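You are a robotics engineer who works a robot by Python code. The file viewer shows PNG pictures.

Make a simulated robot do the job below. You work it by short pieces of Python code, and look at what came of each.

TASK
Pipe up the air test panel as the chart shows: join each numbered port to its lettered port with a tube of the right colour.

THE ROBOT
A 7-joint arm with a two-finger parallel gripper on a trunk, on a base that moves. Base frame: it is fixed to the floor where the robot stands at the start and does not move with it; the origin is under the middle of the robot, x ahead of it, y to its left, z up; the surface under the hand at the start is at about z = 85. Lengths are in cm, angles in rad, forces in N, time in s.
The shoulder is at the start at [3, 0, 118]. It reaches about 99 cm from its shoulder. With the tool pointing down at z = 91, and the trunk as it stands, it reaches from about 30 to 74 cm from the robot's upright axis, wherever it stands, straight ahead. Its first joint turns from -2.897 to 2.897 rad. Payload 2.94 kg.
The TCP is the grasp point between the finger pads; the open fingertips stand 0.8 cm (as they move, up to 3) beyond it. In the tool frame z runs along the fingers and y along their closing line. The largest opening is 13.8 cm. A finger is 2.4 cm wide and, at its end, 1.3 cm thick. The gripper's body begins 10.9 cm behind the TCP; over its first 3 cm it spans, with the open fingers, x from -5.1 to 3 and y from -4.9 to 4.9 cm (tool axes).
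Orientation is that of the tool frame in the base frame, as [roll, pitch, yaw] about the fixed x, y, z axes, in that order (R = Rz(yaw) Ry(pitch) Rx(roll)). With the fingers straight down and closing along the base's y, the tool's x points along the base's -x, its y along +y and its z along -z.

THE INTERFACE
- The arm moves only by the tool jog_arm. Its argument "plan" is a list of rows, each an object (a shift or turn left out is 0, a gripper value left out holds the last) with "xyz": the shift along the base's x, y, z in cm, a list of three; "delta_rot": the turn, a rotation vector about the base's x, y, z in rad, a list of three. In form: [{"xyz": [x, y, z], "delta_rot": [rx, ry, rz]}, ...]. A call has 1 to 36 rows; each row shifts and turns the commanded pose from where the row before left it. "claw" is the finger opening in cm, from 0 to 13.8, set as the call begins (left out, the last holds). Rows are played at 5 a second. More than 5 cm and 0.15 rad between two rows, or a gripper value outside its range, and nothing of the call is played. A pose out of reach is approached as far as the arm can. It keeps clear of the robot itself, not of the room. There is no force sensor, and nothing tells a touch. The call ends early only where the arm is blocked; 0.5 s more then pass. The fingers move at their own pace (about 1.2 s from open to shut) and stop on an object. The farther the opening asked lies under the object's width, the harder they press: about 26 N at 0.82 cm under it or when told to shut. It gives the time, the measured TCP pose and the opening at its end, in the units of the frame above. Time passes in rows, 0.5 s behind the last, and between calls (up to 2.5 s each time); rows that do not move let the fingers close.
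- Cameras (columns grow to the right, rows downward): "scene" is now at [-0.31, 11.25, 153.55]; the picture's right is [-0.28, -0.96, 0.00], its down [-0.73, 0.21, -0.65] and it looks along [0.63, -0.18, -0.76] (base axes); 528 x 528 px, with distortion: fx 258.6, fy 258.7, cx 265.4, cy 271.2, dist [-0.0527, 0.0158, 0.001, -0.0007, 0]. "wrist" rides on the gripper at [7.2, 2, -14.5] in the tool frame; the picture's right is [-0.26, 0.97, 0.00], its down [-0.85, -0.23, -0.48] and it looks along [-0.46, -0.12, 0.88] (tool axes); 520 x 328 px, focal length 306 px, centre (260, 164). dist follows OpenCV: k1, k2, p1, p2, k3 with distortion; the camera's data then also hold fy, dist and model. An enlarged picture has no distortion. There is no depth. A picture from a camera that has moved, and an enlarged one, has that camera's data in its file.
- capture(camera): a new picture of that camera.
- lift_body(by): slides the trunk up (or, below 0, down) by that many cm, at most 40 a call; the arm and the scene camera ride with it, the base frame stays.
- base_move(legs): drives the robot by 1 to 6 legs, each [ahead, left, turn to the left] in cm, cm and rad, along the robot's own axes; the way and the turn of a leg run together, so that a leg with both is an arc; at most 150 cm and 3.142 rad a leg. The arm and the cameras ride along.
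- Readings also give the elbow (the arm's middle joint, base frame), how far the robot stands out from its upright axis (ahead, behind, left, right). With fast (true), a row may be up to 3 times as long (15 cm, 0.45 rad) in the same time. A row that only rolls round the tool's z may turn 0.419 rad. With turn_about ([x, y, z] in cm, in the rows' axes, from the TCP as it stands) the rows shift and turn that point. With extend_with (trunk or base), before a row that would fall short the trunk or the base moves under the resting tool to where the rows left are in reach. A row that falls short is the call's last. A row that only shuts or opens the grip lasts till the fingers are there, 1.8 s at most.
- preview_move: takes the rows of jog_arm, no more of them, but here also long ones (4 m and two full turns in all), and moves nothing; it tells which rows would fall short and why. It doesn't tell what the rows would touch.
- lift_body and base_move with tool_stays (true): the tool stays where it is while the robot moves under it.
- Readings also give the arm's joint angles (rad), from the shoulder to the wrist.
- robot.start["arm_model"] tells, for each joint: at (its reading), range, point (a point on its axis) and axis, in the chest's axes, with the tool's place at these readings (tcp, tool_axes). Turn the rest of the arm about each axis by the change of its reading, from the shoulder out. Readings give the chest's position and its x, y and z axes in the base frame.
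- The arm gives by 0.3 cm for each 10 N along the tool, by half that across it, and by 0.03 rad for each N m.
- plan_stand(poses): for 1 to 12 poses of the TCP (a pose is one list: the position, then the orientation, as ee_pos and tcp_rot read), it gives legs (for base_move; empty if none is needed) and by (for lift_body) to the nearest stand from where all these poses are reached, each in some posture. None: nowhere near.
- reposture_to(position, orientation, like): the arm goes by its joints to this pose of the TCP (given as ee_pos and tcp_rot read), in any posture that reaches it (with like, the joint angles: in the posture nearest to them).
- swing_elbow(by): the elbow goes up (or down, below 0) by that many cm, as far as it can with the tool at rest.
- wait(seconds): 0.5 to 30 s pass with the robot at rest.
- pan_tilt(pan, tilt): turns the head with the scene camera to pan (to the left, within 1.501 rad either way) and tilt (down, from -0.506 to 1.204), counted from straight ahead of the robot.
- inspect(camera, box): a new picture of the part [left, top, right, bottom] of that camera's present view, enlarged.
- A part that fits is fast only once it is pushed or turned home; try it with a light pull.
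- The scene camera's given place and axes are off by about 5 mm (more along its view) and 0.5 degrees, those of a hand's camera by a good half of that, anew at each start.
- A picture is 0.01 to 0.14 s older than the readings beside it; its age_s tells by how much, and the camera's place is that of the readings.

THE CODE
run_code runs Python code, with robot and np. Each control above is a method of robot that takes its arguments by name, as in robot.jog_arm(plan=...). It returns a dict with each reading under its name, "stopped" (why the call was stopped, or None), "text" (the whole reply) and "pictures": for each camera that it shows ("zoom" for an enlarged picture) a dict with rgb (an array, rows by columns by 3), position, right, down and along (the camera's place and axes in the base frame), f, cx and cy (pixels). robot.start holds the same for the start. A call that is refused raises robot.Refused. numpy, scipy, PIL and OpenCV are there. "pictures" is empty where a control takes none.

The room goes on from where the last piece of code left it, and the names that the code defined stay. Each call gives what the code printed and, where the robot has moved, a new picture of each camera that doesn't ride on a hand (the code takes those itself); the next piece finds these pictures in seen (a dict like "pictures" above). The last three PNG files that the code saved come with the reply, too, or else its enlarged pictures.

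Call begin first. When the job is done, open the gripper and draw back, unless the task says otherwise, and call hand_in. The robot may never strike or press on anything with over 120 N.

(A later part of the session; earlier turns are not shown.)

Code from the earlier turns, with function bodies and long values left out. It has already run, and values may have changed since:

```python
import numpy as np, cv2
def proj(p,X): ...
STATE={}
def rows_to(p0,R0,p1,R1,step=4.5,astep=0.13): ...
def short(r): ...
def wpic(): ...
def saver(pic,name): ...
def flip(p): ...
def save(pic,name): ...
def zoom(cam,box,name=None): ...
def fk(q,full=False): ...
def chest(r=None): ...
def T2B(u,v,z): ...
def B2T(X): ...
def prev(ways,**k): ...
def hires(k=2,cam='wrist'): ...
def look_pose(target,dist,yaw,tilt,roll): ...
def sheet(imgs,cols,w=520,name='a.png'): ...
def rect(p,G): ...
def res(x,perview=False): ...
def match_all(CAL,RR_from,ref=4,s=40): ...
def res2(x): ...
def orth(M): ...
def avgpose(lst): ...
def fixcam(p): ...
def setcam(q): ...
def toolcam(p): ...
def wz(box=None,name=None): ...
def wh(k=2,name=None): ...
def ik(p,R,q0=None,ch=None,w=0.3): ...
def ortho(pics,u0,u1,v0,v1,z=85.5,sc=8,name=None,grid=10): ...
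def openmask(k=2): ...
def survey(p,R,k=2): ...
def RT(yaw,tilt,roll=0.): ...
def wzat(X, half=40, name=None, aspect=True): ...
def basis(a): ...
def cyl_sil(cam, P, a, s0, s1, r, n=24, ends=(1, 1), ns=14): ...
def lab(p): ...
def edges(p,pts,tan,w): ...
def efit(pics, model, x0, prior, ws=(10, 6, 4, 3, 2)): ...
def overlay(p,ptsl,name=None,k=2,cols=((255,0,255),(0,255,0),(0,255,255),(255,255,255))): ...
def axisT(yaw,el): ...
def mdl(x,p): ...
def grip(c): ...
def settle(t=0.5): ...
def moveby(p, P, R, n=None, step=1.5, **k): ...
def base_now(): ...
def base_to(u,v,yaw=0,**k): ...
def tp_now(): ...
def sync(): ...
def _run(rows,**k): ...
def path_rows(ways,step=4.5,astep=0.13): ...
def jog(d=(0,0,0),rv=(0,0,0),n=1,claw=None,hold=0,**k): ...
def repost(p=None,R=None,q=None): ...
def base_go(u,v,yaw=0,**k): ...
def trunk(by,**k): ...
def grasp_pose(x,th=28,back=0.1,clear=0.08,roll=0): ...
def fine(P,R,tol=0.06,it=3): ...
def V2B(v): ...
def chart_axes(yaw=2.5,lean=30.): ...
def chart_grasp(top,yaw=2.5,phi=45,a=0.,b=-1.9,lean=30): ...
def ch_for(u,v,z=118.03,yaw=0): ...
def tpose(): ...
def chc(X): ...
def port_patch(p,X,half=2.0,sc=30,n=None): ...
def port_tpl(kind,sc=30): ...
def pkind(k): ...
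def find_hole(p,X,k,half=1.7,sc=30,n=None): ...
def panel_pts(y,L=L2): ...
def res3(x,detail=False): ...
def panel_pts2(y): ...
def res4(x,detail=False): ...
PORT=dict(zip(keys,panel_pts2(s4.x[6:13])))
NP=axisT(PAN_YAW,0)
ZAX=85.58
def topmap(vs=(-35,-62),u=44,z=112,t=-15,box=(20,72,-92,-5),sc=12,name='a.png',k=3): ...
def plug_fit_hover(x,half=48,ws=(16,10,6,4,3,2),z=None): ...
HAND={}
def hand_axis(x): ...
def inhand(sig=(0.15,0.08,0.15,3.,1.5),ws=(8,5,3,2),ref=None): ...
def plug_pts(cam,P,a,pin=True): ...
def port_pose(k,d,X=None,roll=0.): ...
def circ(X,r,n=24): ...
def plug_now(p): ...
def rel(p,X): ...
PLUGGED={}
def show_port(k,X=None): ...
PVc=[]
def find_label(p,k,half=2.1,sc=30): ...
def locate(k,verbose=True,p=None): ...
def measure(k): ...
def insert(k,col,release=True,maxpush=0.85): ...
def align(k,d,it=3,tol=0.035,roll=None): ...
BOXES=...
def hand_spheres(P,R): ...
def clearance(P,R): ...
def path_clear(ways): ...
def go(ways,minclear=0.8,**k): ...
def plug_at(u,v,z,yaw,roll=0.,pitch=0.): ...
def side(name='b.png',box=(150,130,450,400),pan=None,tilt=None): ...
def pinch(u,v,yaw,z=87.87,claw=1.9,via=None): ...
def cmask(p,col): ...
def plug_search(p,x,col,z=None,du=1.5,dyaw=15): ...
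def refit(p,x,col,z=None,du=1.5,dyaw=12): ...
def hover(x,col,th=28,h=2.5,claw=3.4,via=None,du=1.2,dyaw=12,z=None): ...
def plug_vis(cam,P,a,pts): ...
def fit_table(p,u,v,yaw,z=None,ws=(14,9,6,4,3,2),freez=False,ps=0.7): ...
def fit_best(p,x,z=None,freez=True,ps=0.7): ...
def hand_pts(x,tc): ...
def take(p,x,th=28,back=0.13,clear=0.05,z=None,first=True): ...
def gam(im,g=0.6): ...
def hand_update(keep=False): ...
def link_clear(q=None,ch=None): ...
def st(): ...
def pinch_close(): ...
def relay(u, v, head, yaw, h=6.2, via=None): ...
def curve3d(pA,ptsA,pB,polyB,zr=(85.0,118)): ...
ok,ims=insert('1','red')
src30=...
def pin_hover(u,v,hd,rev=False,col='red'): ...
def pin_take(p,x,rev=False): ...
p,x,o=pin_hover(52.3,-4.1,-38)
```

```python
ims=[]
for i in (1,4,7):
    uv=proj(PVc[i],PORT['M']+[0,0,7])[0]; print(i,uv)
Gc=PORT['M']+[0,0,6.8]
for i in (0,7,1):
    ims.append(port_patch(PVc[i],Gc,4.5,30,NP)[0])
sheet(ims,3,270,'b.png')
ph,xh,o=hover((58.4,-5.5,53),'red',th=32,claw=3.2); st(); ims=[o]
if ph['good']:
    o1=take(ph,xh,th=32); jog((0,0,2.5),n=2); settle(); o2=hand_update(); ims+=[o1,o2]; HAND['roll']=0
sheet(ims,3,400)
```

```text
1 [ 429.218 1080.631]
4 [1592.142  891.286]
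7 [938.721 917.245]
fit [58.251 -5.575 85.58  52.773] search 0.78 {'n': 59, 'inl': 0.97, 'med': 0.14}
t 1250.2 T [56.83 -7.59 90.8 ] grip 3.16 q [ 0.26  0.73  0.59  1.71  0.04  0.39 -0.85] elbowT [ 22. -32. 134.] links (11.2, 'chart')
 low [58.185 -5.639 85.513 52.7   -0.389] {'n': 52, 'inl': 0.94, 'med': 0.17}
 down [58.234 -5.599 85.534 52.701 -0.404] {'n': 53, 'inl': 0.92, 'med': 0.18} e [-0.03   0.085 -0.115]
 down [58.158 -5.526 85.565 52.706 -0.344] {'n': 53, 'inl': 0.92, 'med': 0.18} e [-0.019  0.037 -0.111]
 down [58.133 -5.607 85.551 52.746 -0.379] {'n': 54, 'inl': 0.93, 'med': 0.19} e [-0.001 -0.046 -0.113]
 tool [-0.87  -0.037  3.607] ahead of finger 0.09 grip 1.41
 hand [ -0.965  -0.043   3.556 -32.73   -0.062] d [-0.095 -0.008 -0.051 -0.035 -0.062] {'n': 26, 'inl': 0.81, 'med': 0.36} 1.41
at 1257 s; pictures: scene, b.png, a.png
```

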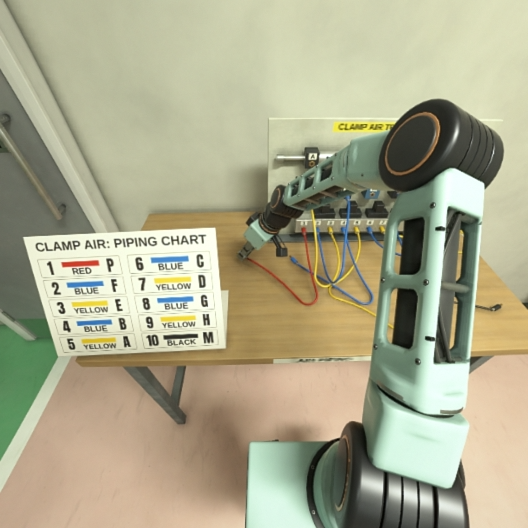

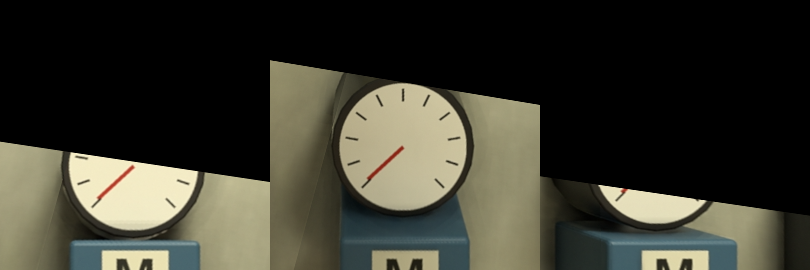

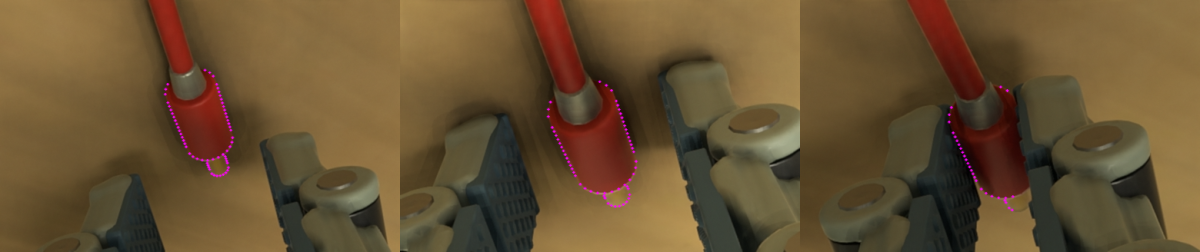

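```python
go([plug_at(55,-12,100,30),plug_at(52,-26,110,5),plug_at(54,-42,111,0)],step=2)
base_go(-7,-42,tool_stays=True)
go([plug_at(60,-47.5,108,0),port_pose('P',4.5)],step=1.5); settle(); o3=hand_update(keep=True)
sheet([o3,flip(wz())['rgb']],2,520,'b.png'); side('a.png',(160,130,420,390),pan=0,tilt=0.8)
```

```text
t 1262.4 T [ 51.59 -41.96 113.65] grip 1.41 q [ 0.49  0.14  0.16  1.76  0.25  0.72 -0.5 ] elbowT [  5. -30. 144.] links (27.0, 'chart')
base [ -7.39 -41.83  -0.99] None tcp [ 51.527 -41.972 113.67 ]
t 1269.1 T [ 60.87 -47.44 106.45] grip 1.41 q [ 0.26  0.43  0.22  1.58 -0.04  0.57 -0.1 ] elbowT [ 13. -46. 141.] links (16.6, 'panel')
 hand [ -0.974  -0.042   3.568 -32.547  -0.005] d [-0.105 -0.007 -0.039  0.148 -0.005] {'n': 29, 'inl': 0.9, 'med': 0.23} 1.41
at 1271 s; pictures: scene, b.png, a.png
```

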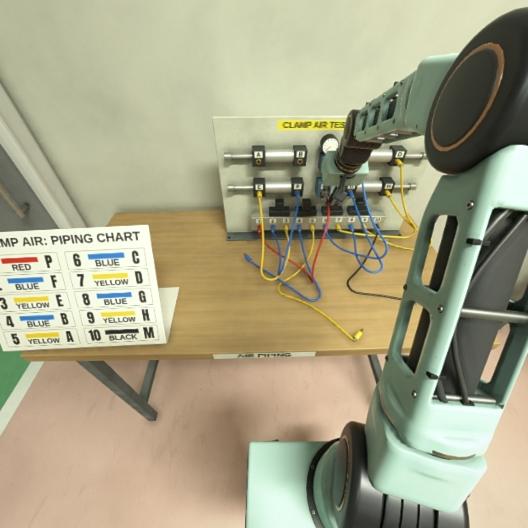

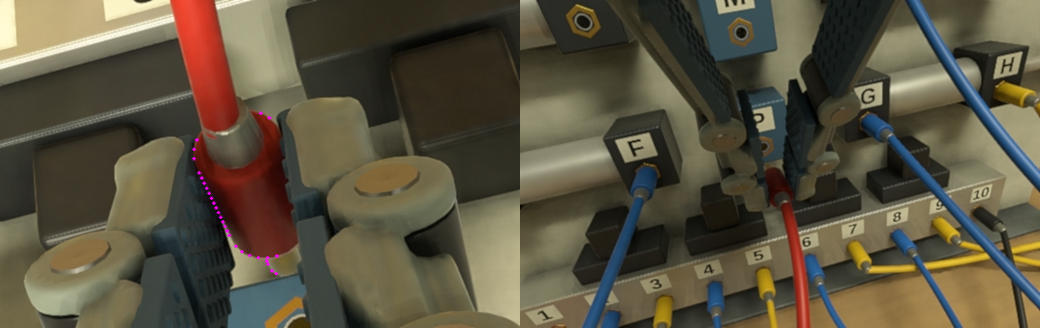

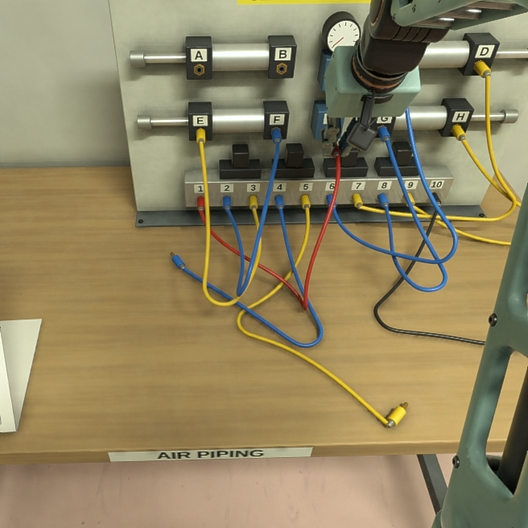

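```python
ok,ims=insert('P','red'); sheet(ims,2,400,'b.png')
if ok:
    go([(T2B(48,-42,118),RT(0,15))],quiet=True)
    trunk(6)
    ms=topmap(vs=(-32,-66),u=34,z=116,t=-14,box=(20,72,-92,-8),sc=11)
```

```text
aligned P it 3 feat 10 [-0.058 -0.002  0.074] [-2.004  0.04   0.034  0.034  0.067]
 in -0.75 [-0.982 -0.043 -0.154  0.136 -0.035]
 push 0.4 [-0.233 -0.039 -0.157  0.05  -0.756]
 push 0.55 [ 0.067 -0.041 -0.162  0.104 -0.707]
 pull [ 0.051 -0.036 -0.144  0.05   0.215]
RESULT P True
trunk left [-37.4, 8.0] None
at 1292 s; pictures: scene, b.png, a.png
```

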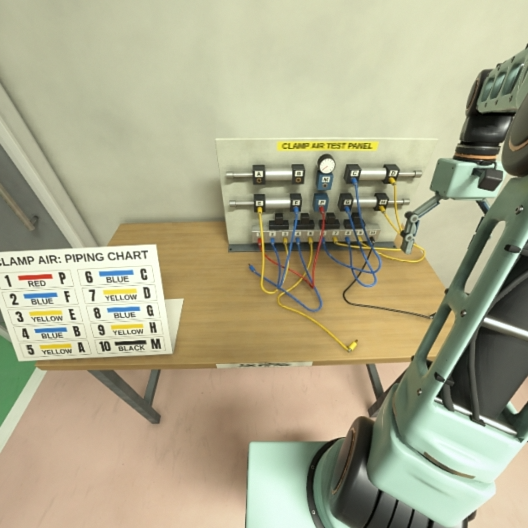

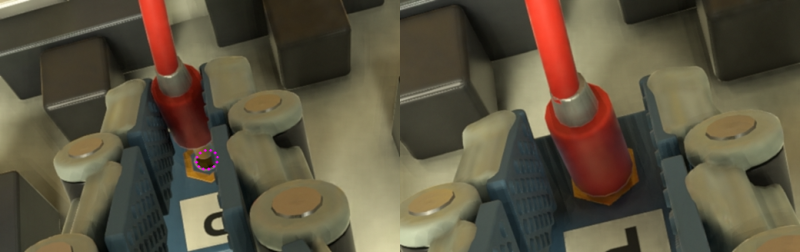

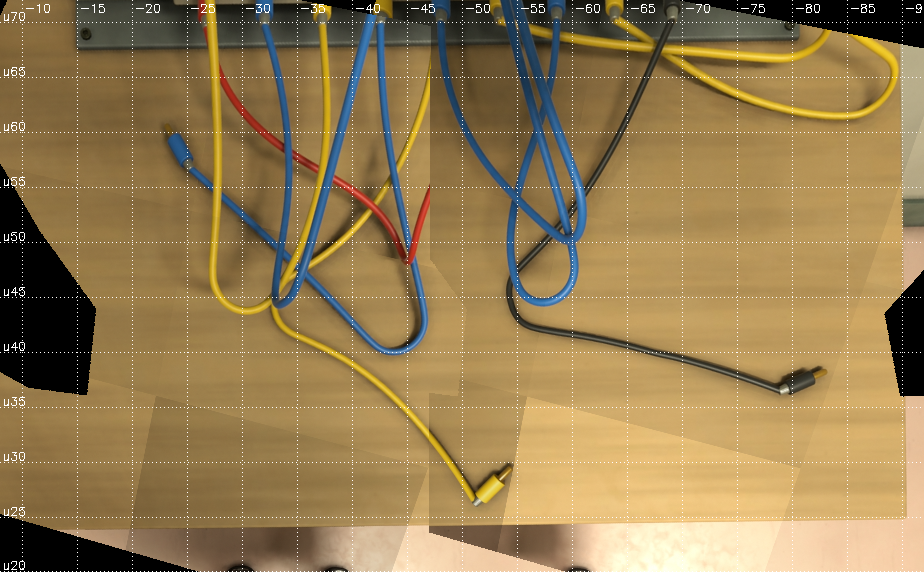

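```python
go([(T2B(42,-30,118),RT(15,15))],claw=2.6,quiet=True)
base_go(-8,-28); trunk(-6)
x=np.array([59.3,-23.7,ZAX,30,0]); P,R=grasp_pose(x,28)
go([(P+T2B(-1,9,16),R),(P+T2B(-1,8,2.5),R)],step=2.5); settle(); a=flip(wz())
go([(P+T2B(-0.5,4,2.5),R)],step=0.8); settle(); b=flip(wz())
sheet([a['rgb'],b['rgb']],2,520,'b.png'); side('a.png',(180,130,440,390))
```

```text
base [ -8.2  -27.95  -1.22] None tcp [ 41.11  -15.671 117.96 ]
trunk left [-31.1, 14.2] None
t 1301.7 T [ 55.74 -17.22  90.49] grip 2.55 q [ 0.16  0.62  0.36  1.77  0.    0.34 -0.46] elbowT [ 18. -31. 136.] links (14.5, 'chart')
t 1303.7 T [ 56.45 -20.91  90.77] grip 2.55 q [ 0.27  0.64  0.4   1.75  0.01  0.36 -0.54] elbowT [ 18. -34. 136.] links (17.1, 'panel')
at 1304 s; pictures: scene, b.png, a.png
```

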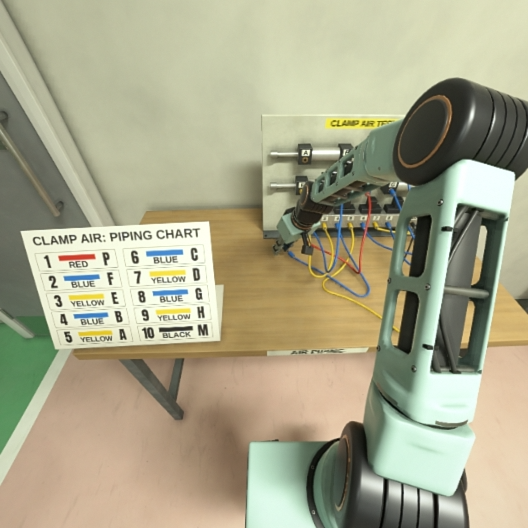

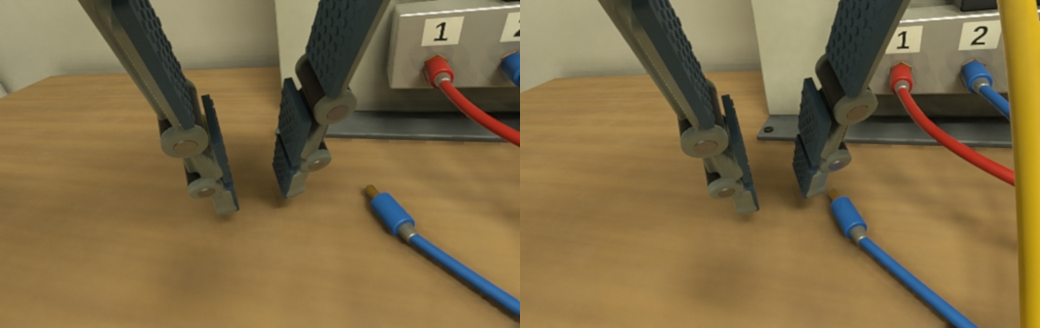

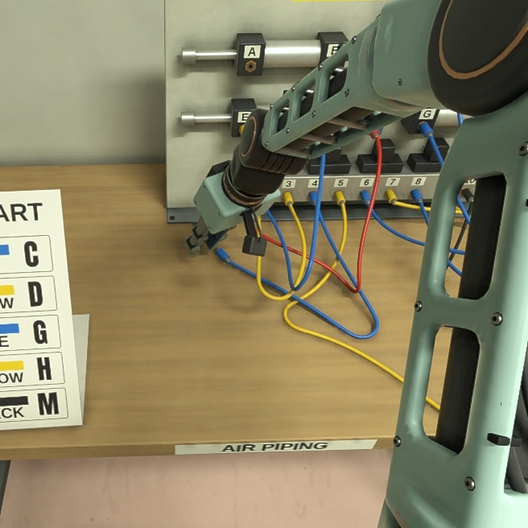

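```python
go([(P+[0,0,2.5],R)],step=0.6); settle(); b=flip(wz())
ph=wzat(T2B(*x[:3])-axisT(x[3],0)*0.8,56); xh,o=refit(ph,x,'blue',du=1.2,dyaw=12)
sheet([b['rgb'],o],2,520,'b.png')
```

```text
t 1306.1 T [ 56.77 -24.82  90.66] grip 2.55 q [ 0.37  0.66  0.44  1.73  0.01  0.39 -0.62] elbowT [ 18. -36. 136.] links (16.6, 'panel')
fit [ 59.231 -23.731  85.58   29.248] search 0.62 {'n': 60, 'inl': 0.97, 'med': 0.17}
at 1307 s; pictures: scene, b.png
```

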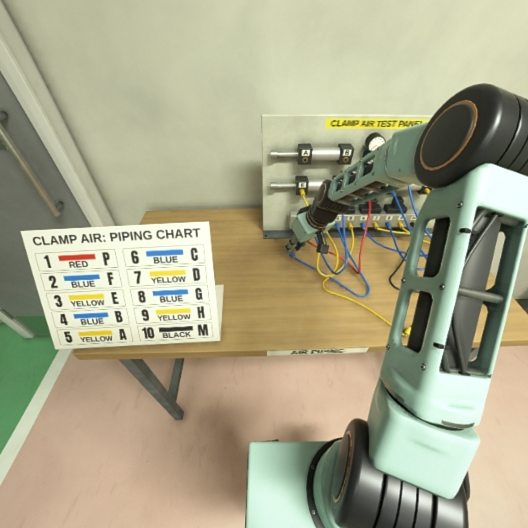

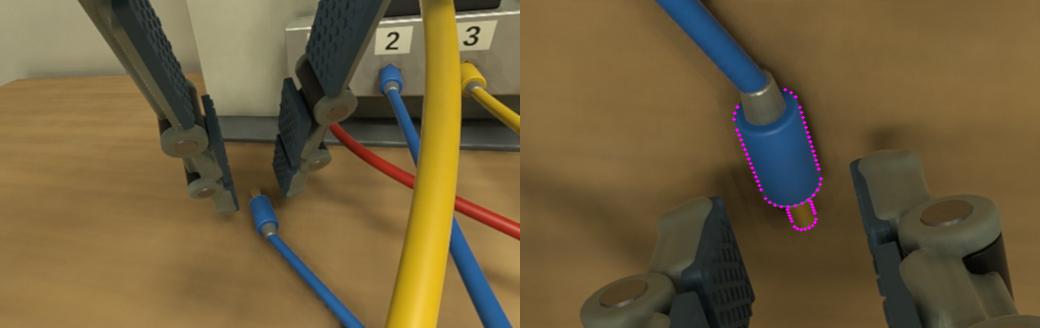

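```python
o1=take(ph,xh); jog((0,0,2.5),n=3); settle(); o2=hand_update(); HAND['roll']=0
go([plug_at(58,-15,88.5,30),plug_at(46,-11,88.5,55),plug_at(34,-17,88.5,80)],step=1.5); settle(); a=side(None,(200,150,440,390))
sheet([o1,o2],2,400,'b.png'); save(a,'a.png')
```

```text
low [ 59.303 -23.737  85.608  29.395  -0.307] {'n': 58, 'inl': 0.93, 'med': 0.13}
 down [ 59.25  -23.744  85.58   29.452  -0.448] {'n': 56, 'inl': 0.91, 'med': 0.2} e [-0.163  0.069 -0.057]
 tool [-0.978  0.149  3.408] ahead of finger 0.03 grip 1.42
 hand [ -1.024  -0.033   3.392 -28.321  -0.11 ] d [-0.047  0.002 -0.016 -0.016 -0.11 ] {'n': 30, 'inl': 0.83, 'med': 0.47} 1.42
t 1317.5 T [ 33.62 -19.39  90.98] grip 1.42 q [ 1.03  0.6   1.11  2.24 -0.07  0.53 -1.37] elbowT [  8. -45. 138.] links (22.7, 'chart')
at 1318 s; pictures: scene, b.png, a.png
```

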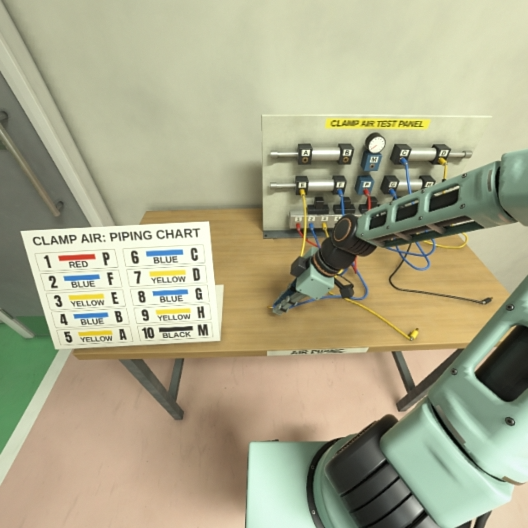

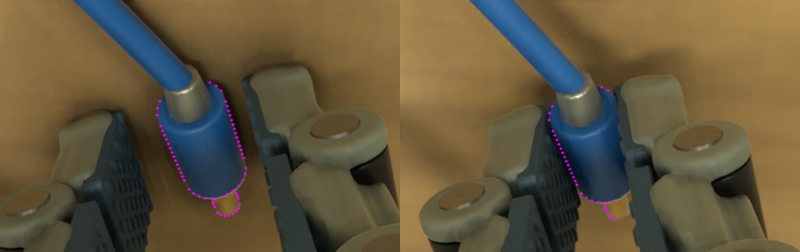

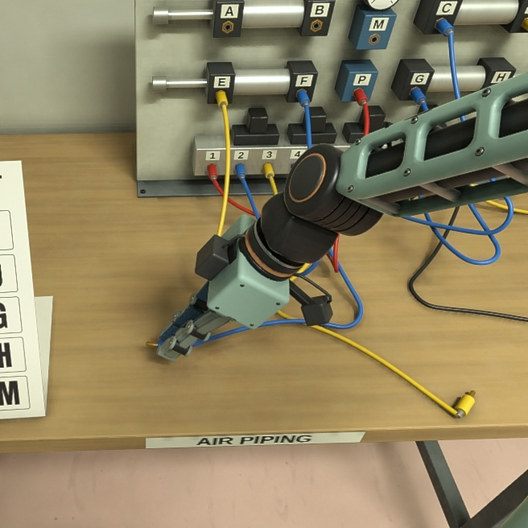

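```python
go([plug_at(32,-22,100,70),plug_at(35,-32,113,45)],step=2,quiet=True)
base_go(-8,-36,tool_stays=True); trunk(8,tool_stays=True)
go([plug_at(47,-39,119,10),plug_at(58,-39.3,116,0),port_pose('B',4.5)],step=2); settle(); o3=hand_update(keep=True)
sheet([o3,flip(wz())['rgb']],2,520,'b.png'); side('a.png',(180,130,440,390))
```

```text
base [ -7.85 -36.63   0.21] None tcp [ 33.227 -33.483 115.36 ]
trunk left [-39.1, 6.3] None
t 1331.2 T [ 61.11 -39.34 116.61] grip 1.42 q [ 2.55 -0.65  2.1   1.44  0.84  0.94 -0.59] elbowT [ 16. -25. 145.] links (19.4, 'panel')
 hand [ -1.033  -0.042   3.407 -28.291  -0.135] d [-0.055 -0.007 -0.002  0.013 -0.135] {'n': 28, 'inl': 0.96, 'med': 0.27} 1.42
at 1332 s; pictures: scene, b.png, a.png
```

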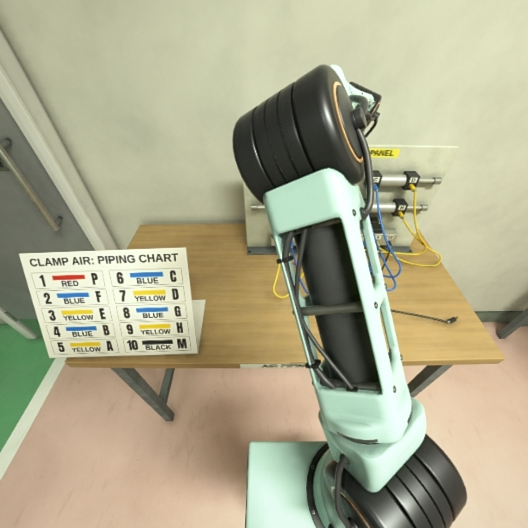

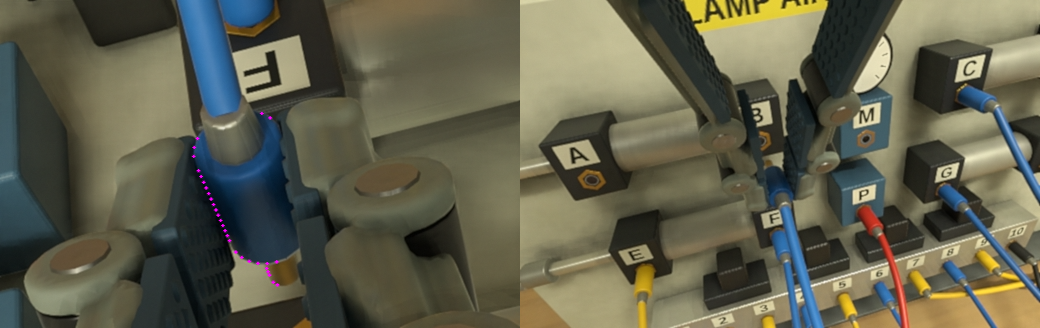

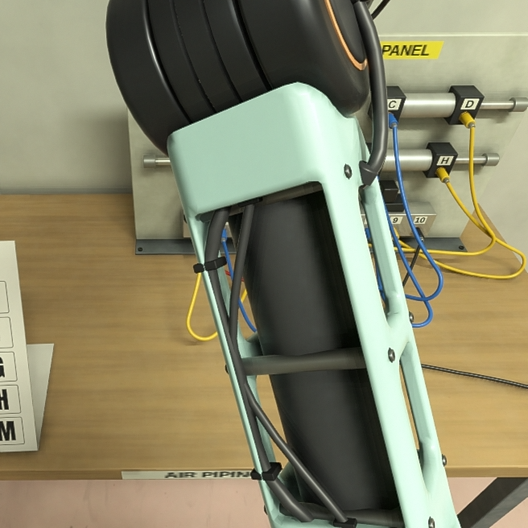

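```python
t=prev([port_pose('B',-1.0)],step=1); print(t); assert 'every row' in t
ok,ims=insert('B','blue'); sheet(ims,2,400,'b.png')
if ok:
    go([(T2B(46,-40,124),RT(0,10))],quiet=True)
    try: repost(T2B(44,-42,124),RT(0,0))
    except robot.Refused as e: print(e); st()
```

```text
every row is in reach
 aligned B it 2 feat 12 [-0.052 -0.005  0.06 ] [-1.961 -0.013 -0.008  0.004 -0.036]
 in -0.75 [-0.88  -0.    -0.112  0.021 -0.232]
 push 0.4 [ 0.151 -0.024 -0.113  0.075 -0.669]
 pull [ 0.155 -0.025 -0.103 -0.078  0.202]
RESULT B True
t 1350.3 T [ 44.05 -41.99 124.  ] grip 2.38 q [ 0.14  0.3   0.03  1.34 -0.01  1.5  -0.11] elbowT [  9. -38. 150.] links (29.7, 'panel')
at 1350 s; pictures: scene, b.png
```

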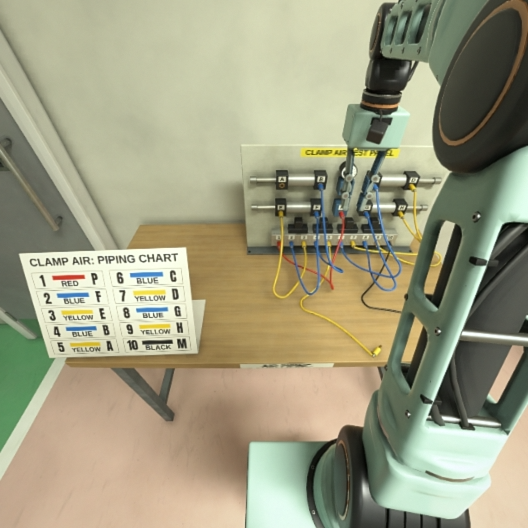

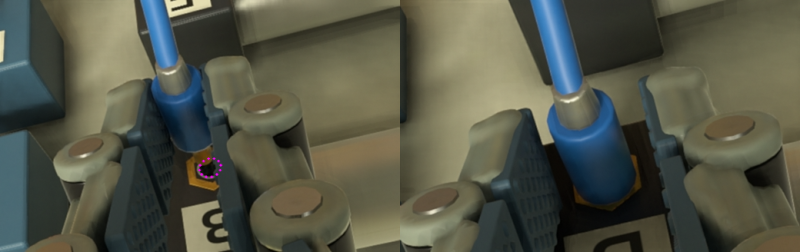

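```python
go([(T2B(38,-48,114),RT(0,0))],quiet=True); base_go(-14,-44); trunk(-12)
ms=topmap(vs=(-52,),u=30,z=106,t=-14,box=(20,52,-72,-28),sc=14,k=2)
```

```text
base [-13.99 -43.25   0.38] None tcp [ 31.854 -55.814 114.16 ]
trunk left [-27.2, 18.2] None
at 1357 s; pictures: scene, a.png
```

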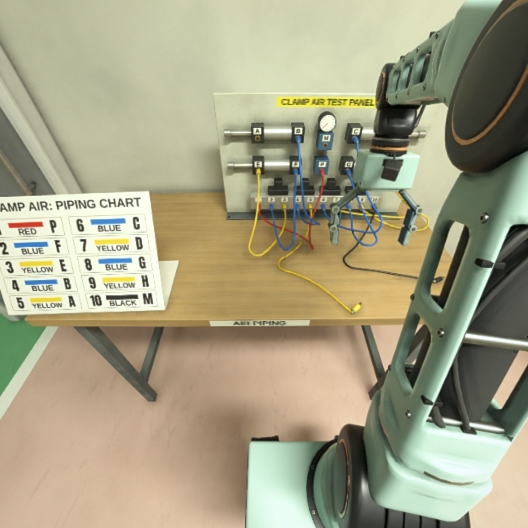

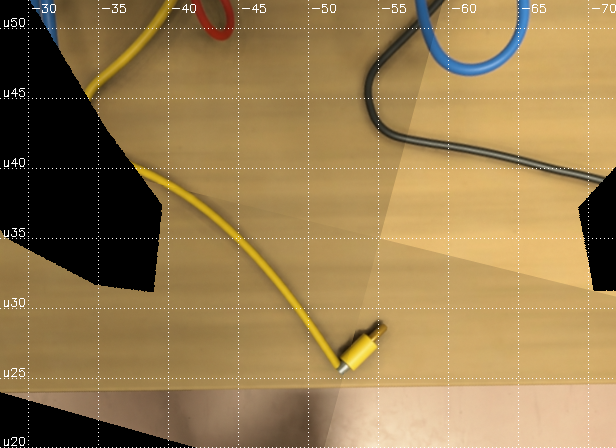

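```python
p,x,o=pin_hover(27.8,-54.5,-43,col='yellow'); save(dict(rgb=o),'b.png')
assert p['good']
pin_take(p,x)
go([(T2B(31,-57,90.5),RT(-70,0)),(T2B(33,-60,90.5),RT(-105,0))],step=1,astep=0.1,quiet=True)
go([(T2B(33,-60,88.0),None)],step=0.8); grip(2.0); jog((0,0,8),n=3)
go([(T2B(31,-54,104),RT(-50,0))],quiet=True)
ms=topmap(vs=(-54,),u=30,z=106,t=-14,box=(20,52,-72,-28),sc=12,k=2)
```

```text
t 1360.9 T [ 28.79 -55.26  90.47] grip 1.83 q [ 0.19  0.28 -0.12  2.03  0.04  0.83  0.43] elbowT [  2. -46. 139.] links (27.4, 'table')
fit [ 27.65  -54.426  85.58  -45.309] search 0.78 {'n': 64, 'inl': 0.91, 'med': 0.25}
t 1363.6 T [ 28.41 -55.4   88.12] grip 0.61 q [ 0.19  0.32 -0.12  2.06  0.06  0.77  0.45] elbowT [  3. -47. 138.] links (24.8, 'table')
t 1368.6 T [ 32.92 -59.94  88.05] grip 0.61 q [ 0.1   0.46 -0.32  1.86  0.19  0.85  1.32] elbowT [  8. -47. 136.] links (24.8, 'table')
at 1375 s; pictures: scene, b.png, a.png
```

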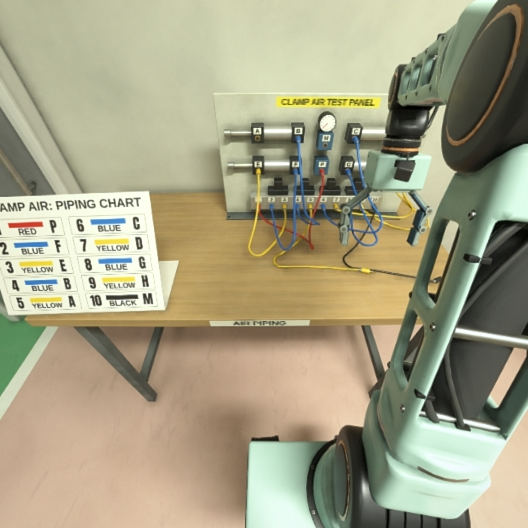

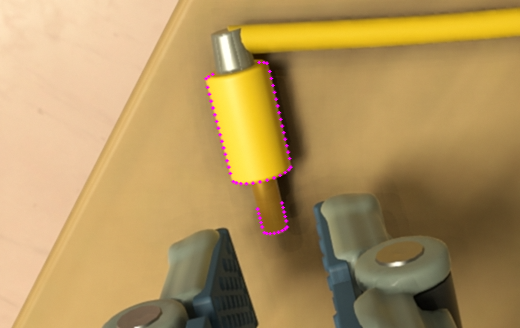

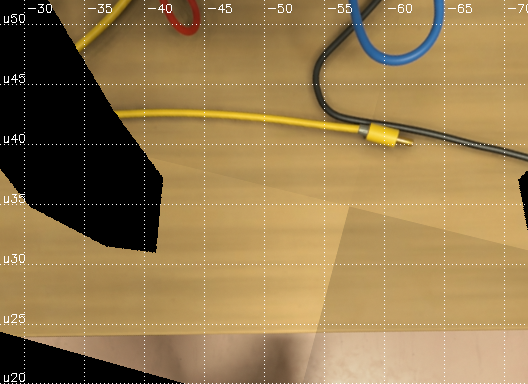

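```python
o=pinch(41.85,-51.3,-95); save(dict(rgb=o),'b.png'); st()
pinch_close()
relay(34,-49,-35,-105)
go([(T2B(31,-52,104),RT(-50,0))],quiet=True)
ms=topmap(vs=(-54,),u=30,z=106,t=-14,box=(20,52,-72,-28),sc=12,k=2)
```

```text
t 1381.7 T [ 41.87 -51.27  89.32] grip 1.87 q [-0.09  0.6  -0.33  1.59  0.22  0.99  1.35] elbowT [ 12. -43. 133.] links (20.6, 'panel')
pinch 0.34 0.34
Traceback (most recent call last):
  File "code153", line 3, in <module>
    pinch_close()
    ~~~~~~~~~~~^^
RuntimeError: pinch lost
at 1386 s; pictures: scene, b.png
```

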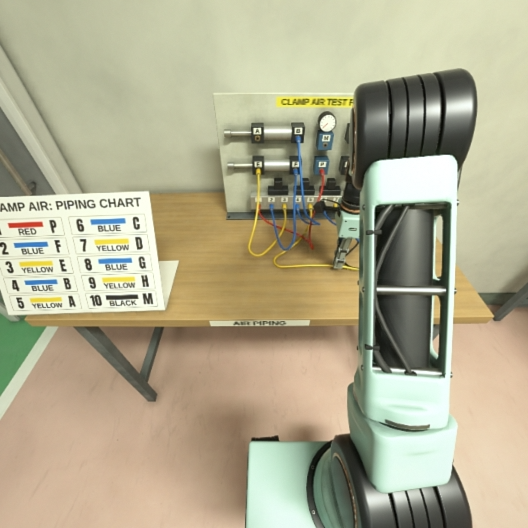

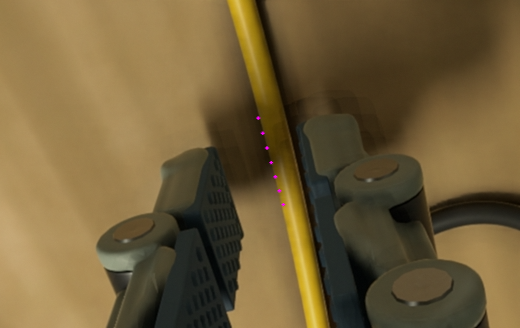

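```python
a=wz([150,40,370,200]); jog((0,0,1.5),n=3); settle(); st(); b=wz([150,40,370,200]); sheet([a['rgb'],b['rgb']],2,500)
```

```text
t 1387.4 T [ 41.78 -51.03  90.97] grip 0.34 q [-0.1   0.58 -0.34  1.58  0.21  1.02  1.36] elbowT [ 11. -43. 133.] links (20.7, 'panel')
at 1387 s; pictures: scene, a.png
```

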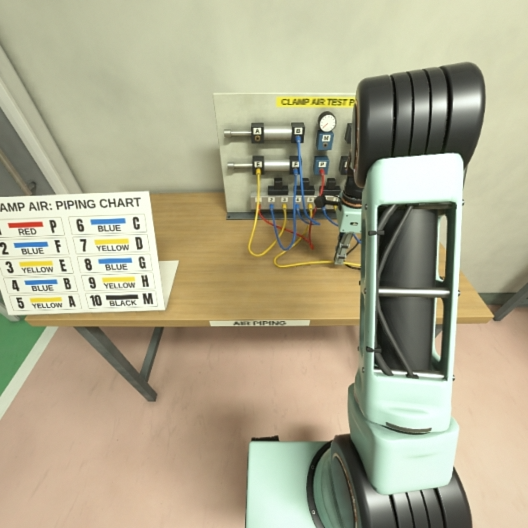

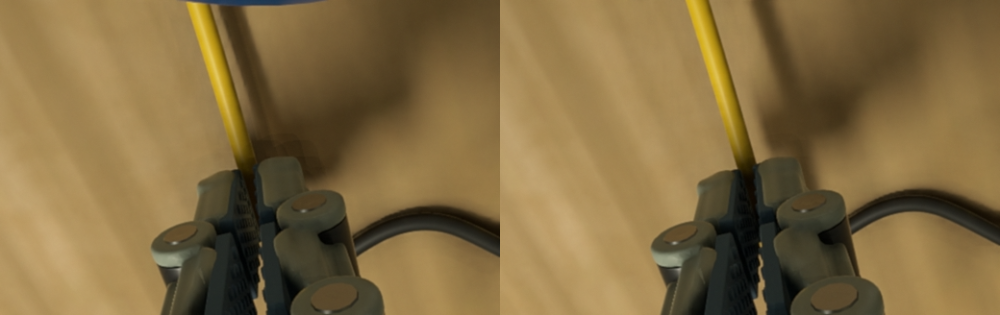

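```python
go([(T2B(38.5,-51.5,91),None)],step=0.8,quiet=True)
relay(34,-49,-35,-105)
go([(T2B(31,-52,104),RT(-50,0))],quiet=True)
ms=topmap(vs=(-54,),u=30,z=106,t=-14,box=(20,52,-72,-28),sc=12,k=2)
```

```text
laid, grip 0.34 0.34
at 1403 s; pictures: scene, a.png
```

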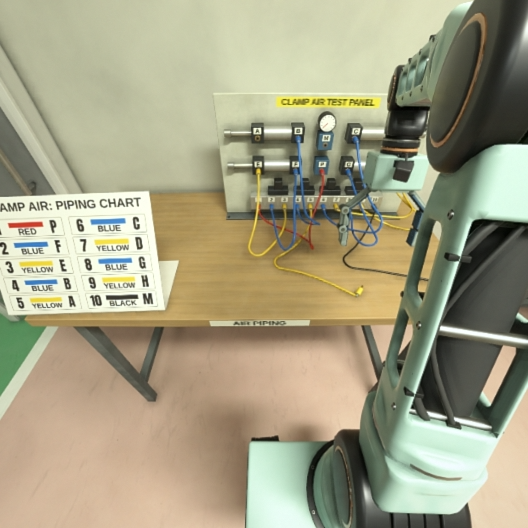

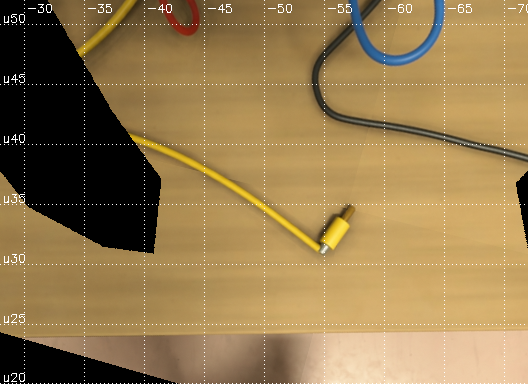

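```python
ph,xh,o=hover((33.7,-56.6,-33),'yellow',th=30,claw=2.2); st(); ims=[o]
if ph['good']:
    o1=take(ph,xh,th=30,back=0.05); jog((0,0,2.5),n=2); settle(); o2=hand_update(); ims+=[o1,o2]; HAND['roll']=0
sheet(ims,3,400)
```

```text
fit [ 33.679 -56.292  85.58  -25.453] search 0.28 {'n': 24, 'inl': 0.42, 'med': 1.21}
t 1405.9 T [ 31.5  -55.01  90.52] grip 2.16 q [-0.18  0.14 -0.31  2.38 -0.87  0.24  1.27] elbowT [ -3. -44. 140.] links (23.8, 'table')
at 1406 s; pictures: scene, a.png
```

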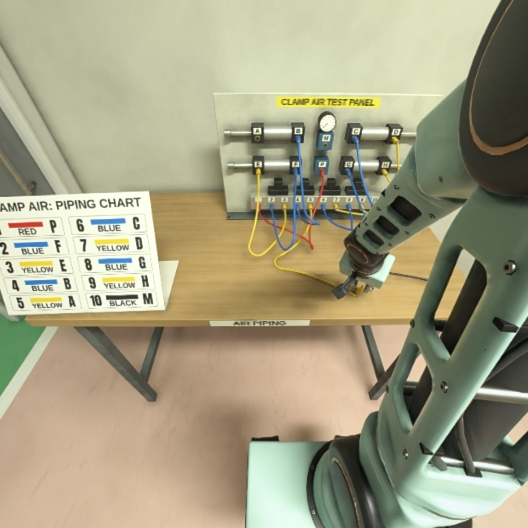

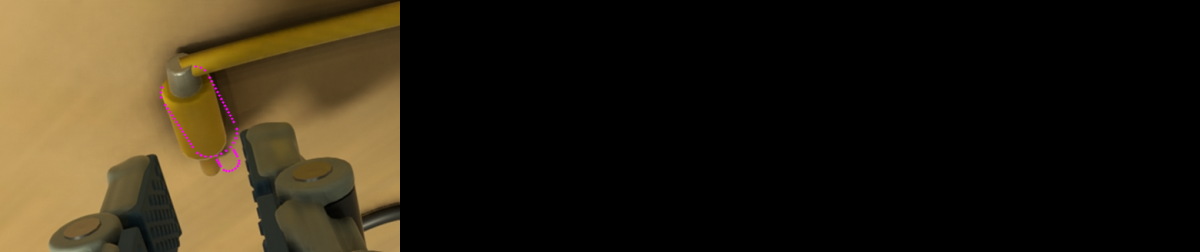

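```python
xh,inf,pts=fit_best(ph,np.array([33.5,-56.65,ZAX,-34,0]),freez=False); print(xh,inf); ims=[overlay(ph,[pts],k=1)]
if inf['inl']>0.75 and inf['n']>40:
    o1=take(ph,xh,th=30,back=0.05); jog((0,0,2.5),n=2); settle(); o2=hand_update(); ims+=[o1,o2]; HAND['roll']=0
sheet(ims,3,400)
```

```text
[ 33.502 -56.609  85.58  -35.686  -0.001] {'n': 60, 'inl': 0.97, 'med': 0.21}
 low [ 33.498 -56.56   85.633 -35.696  -0.617] {'n': 57, 'inl': 1.0, 'med': 0.23}
 down [ 33.586 -56.557  85.629 -35.693  -0.461] {'n': 56, 'inl': 0.96, 'med': 0.17} e [-0.022 -0.048 -0.058]
 tool [-0.947 -0.06   3.487] ahead of finger 0.06 grip 1.41
 hand [ -0.962  -0.025   3.499 -30.909  -0.053] d [-0.015  0.01   0.012 -0.423 -0.053] {'n': 23, 'inl': 0.74, 'med': 0.31} 1.41
at 1411 s; pictures: scene, a.png
```

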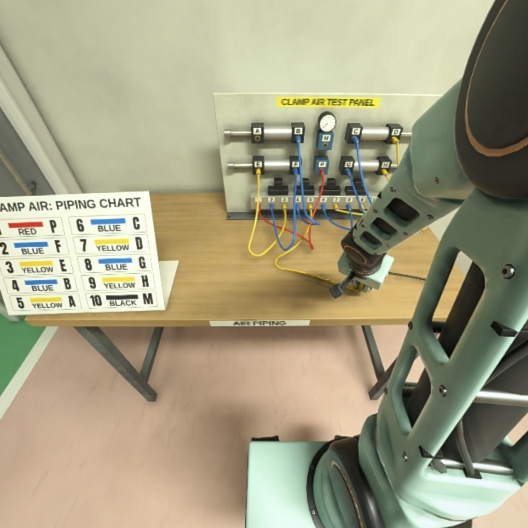

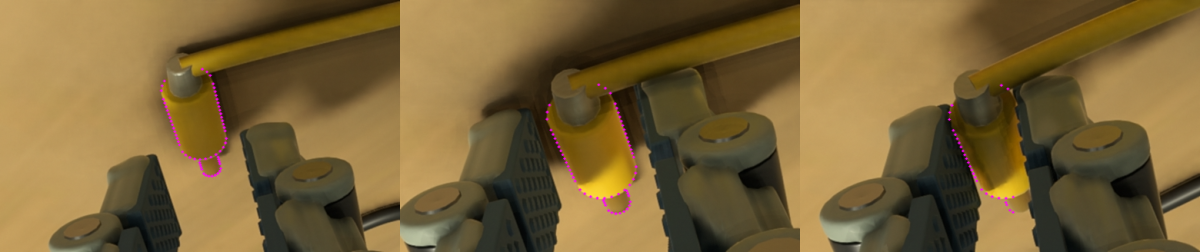

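```python
go([plug_at(34,-50,96,-25),plug_at(36,-38,108,-15)],step=2,quiet=True)
base_go(-8,-30,tool_stays=True); trunk(11,tool_stays=True); st()
go([plug_at(44,-27,117,0),plug_at(57,-26,116,0),port_pose('A',4.5)],step=2); settle(); o3=hand_update(keep=True)
sheet([o3,flip(wz())['rgb']],2,520,'b.png'); side('a.png',(180,130,440,390))
```

```text
base [ -7.79 -30.38   0.27] None tcp [ 33.299 -37.16  110.49 ]
trunk left [-38.1, 7.2] None
t 1420.9 T [ 33.31 -37.06 110.44] grip 1.41 q [-0.39 -0.27 -0.44  2.44 -0.51  0.46  0.6 ] elbowT [-11. -34. 152.] links (31.2, 'chart')
t 1425.1 T [ 60.77 -27.32 116.5 ] grip 1.41 q [-0.38  0.45 -0.46  1.48  0.29  0.73 -0.16] elbowT [ 13. -25. 147.] links (20.0, 'panel')
 hand [ -0.957  -0.017   3.524 -31.133   0.062] d [-0.009  0.018  0.037 -0.646  0.062] {'n': 29, 'inl': 0.9, 'med': 0.39} 1.41
at 1426 s; pictures: scene, b.png, a.png
```

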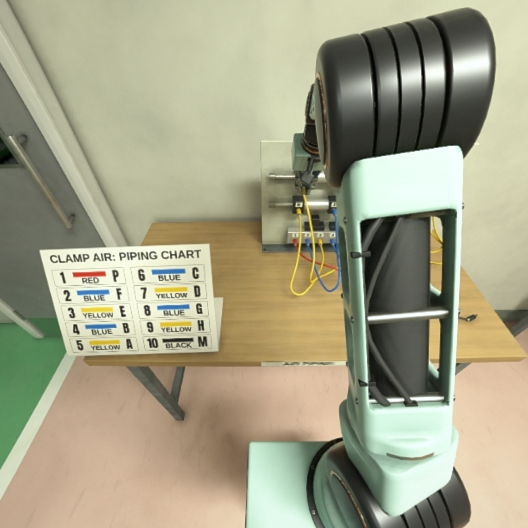

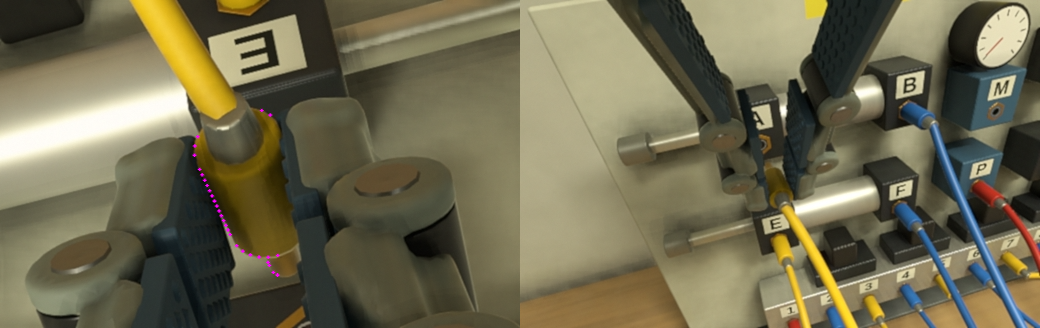

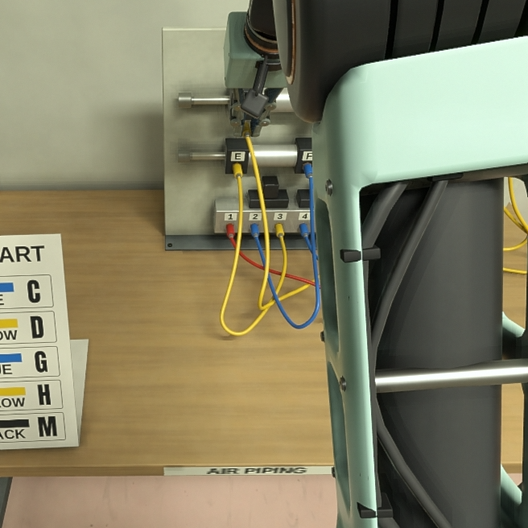

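```python
ok,ims=insert('A','yellow')
print(ok)
print(PLUGGED)
import os
print([f for f in os.listdir('.') if f.endswith('.png')][:40])
```

```text
aligned A it 3 feat 7 [-0.086  0.009  0.008] [-2.076 -0.006 -0.028  0.013 -0.04 ]
 in -0.75 [-0.934 -0.052 -0.07   0.206 -0.148]
 push 0.4 [ 0.05  -0.039 -0.125  0.059 -0.566]
 pull [ 0.062 -0.042 -0.115  0.034  0.138]
RESULT A True
True
{'8': 'blue', 'G': 'blue', '9': 'yellow', 'H': 'yellow', '7': 'yellow', 'D': 'yellow', '10': 'black', '6': 'blue', 'C': 'blue', '5': 'yellow', '4': 'blue', '3': 'yellow', '2': 'blue', 'F': 'blue', 'E': 'yellow', '1': 'red', 'P': 'red', 'B': 'blue', 'A': 'yellow'}
['a.png', 'c.png', 'b.png']
at 1438 s; pictures: scene, 3169_zoom.png, 3170_zoom.png, 3173_zoom.png
```

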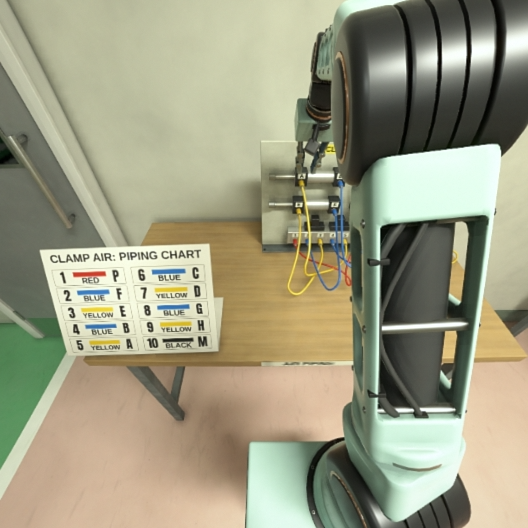

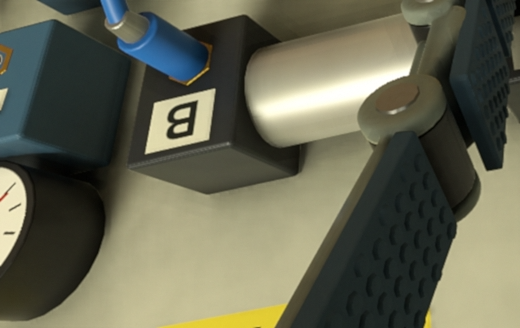

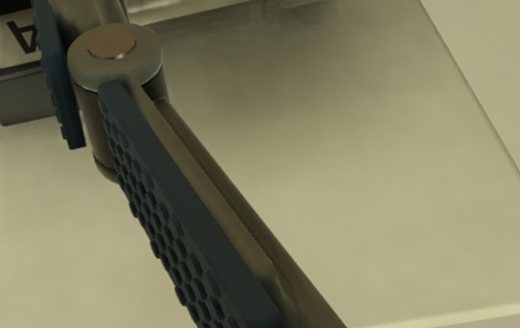

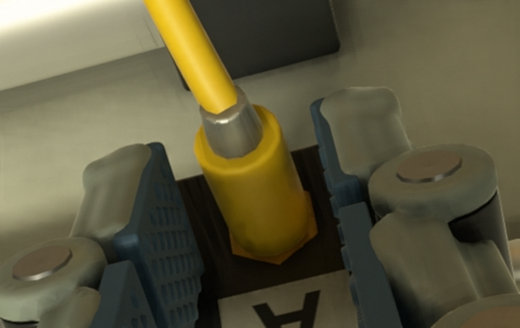

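```python
import inspect
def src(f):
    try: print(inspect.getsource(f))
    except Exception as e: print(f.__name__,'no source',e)
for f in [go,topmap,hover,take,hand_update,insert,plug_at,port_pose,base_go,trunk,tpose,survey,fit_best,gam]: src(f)
print(tpose()); print(BOXES)
save(seen['scene']['rgb'],'a.png') if False else None
```

```text
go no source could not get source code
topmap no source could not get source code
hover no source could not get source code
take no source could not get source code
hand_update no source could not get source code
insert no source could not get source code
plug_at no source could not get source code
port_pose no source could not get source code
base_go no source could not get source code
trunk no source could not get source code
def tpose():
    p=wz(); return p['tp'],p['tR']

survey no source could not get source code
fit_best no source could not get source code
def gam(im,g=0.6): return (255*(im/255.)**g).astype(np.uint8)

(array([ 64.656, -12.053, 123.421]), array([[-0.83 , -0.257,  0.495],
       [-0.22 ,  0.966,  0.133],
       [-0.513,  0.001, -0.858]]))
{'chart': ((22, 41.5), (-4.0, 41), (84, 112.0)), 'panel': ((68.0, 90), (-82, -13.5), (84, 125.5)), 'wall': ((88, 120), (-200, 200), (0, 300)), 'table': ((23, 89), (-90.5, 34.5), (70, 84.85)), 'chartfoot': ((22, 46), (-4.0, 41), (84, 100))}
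at 1438 s; pictures: none, as the robot has not moved
```

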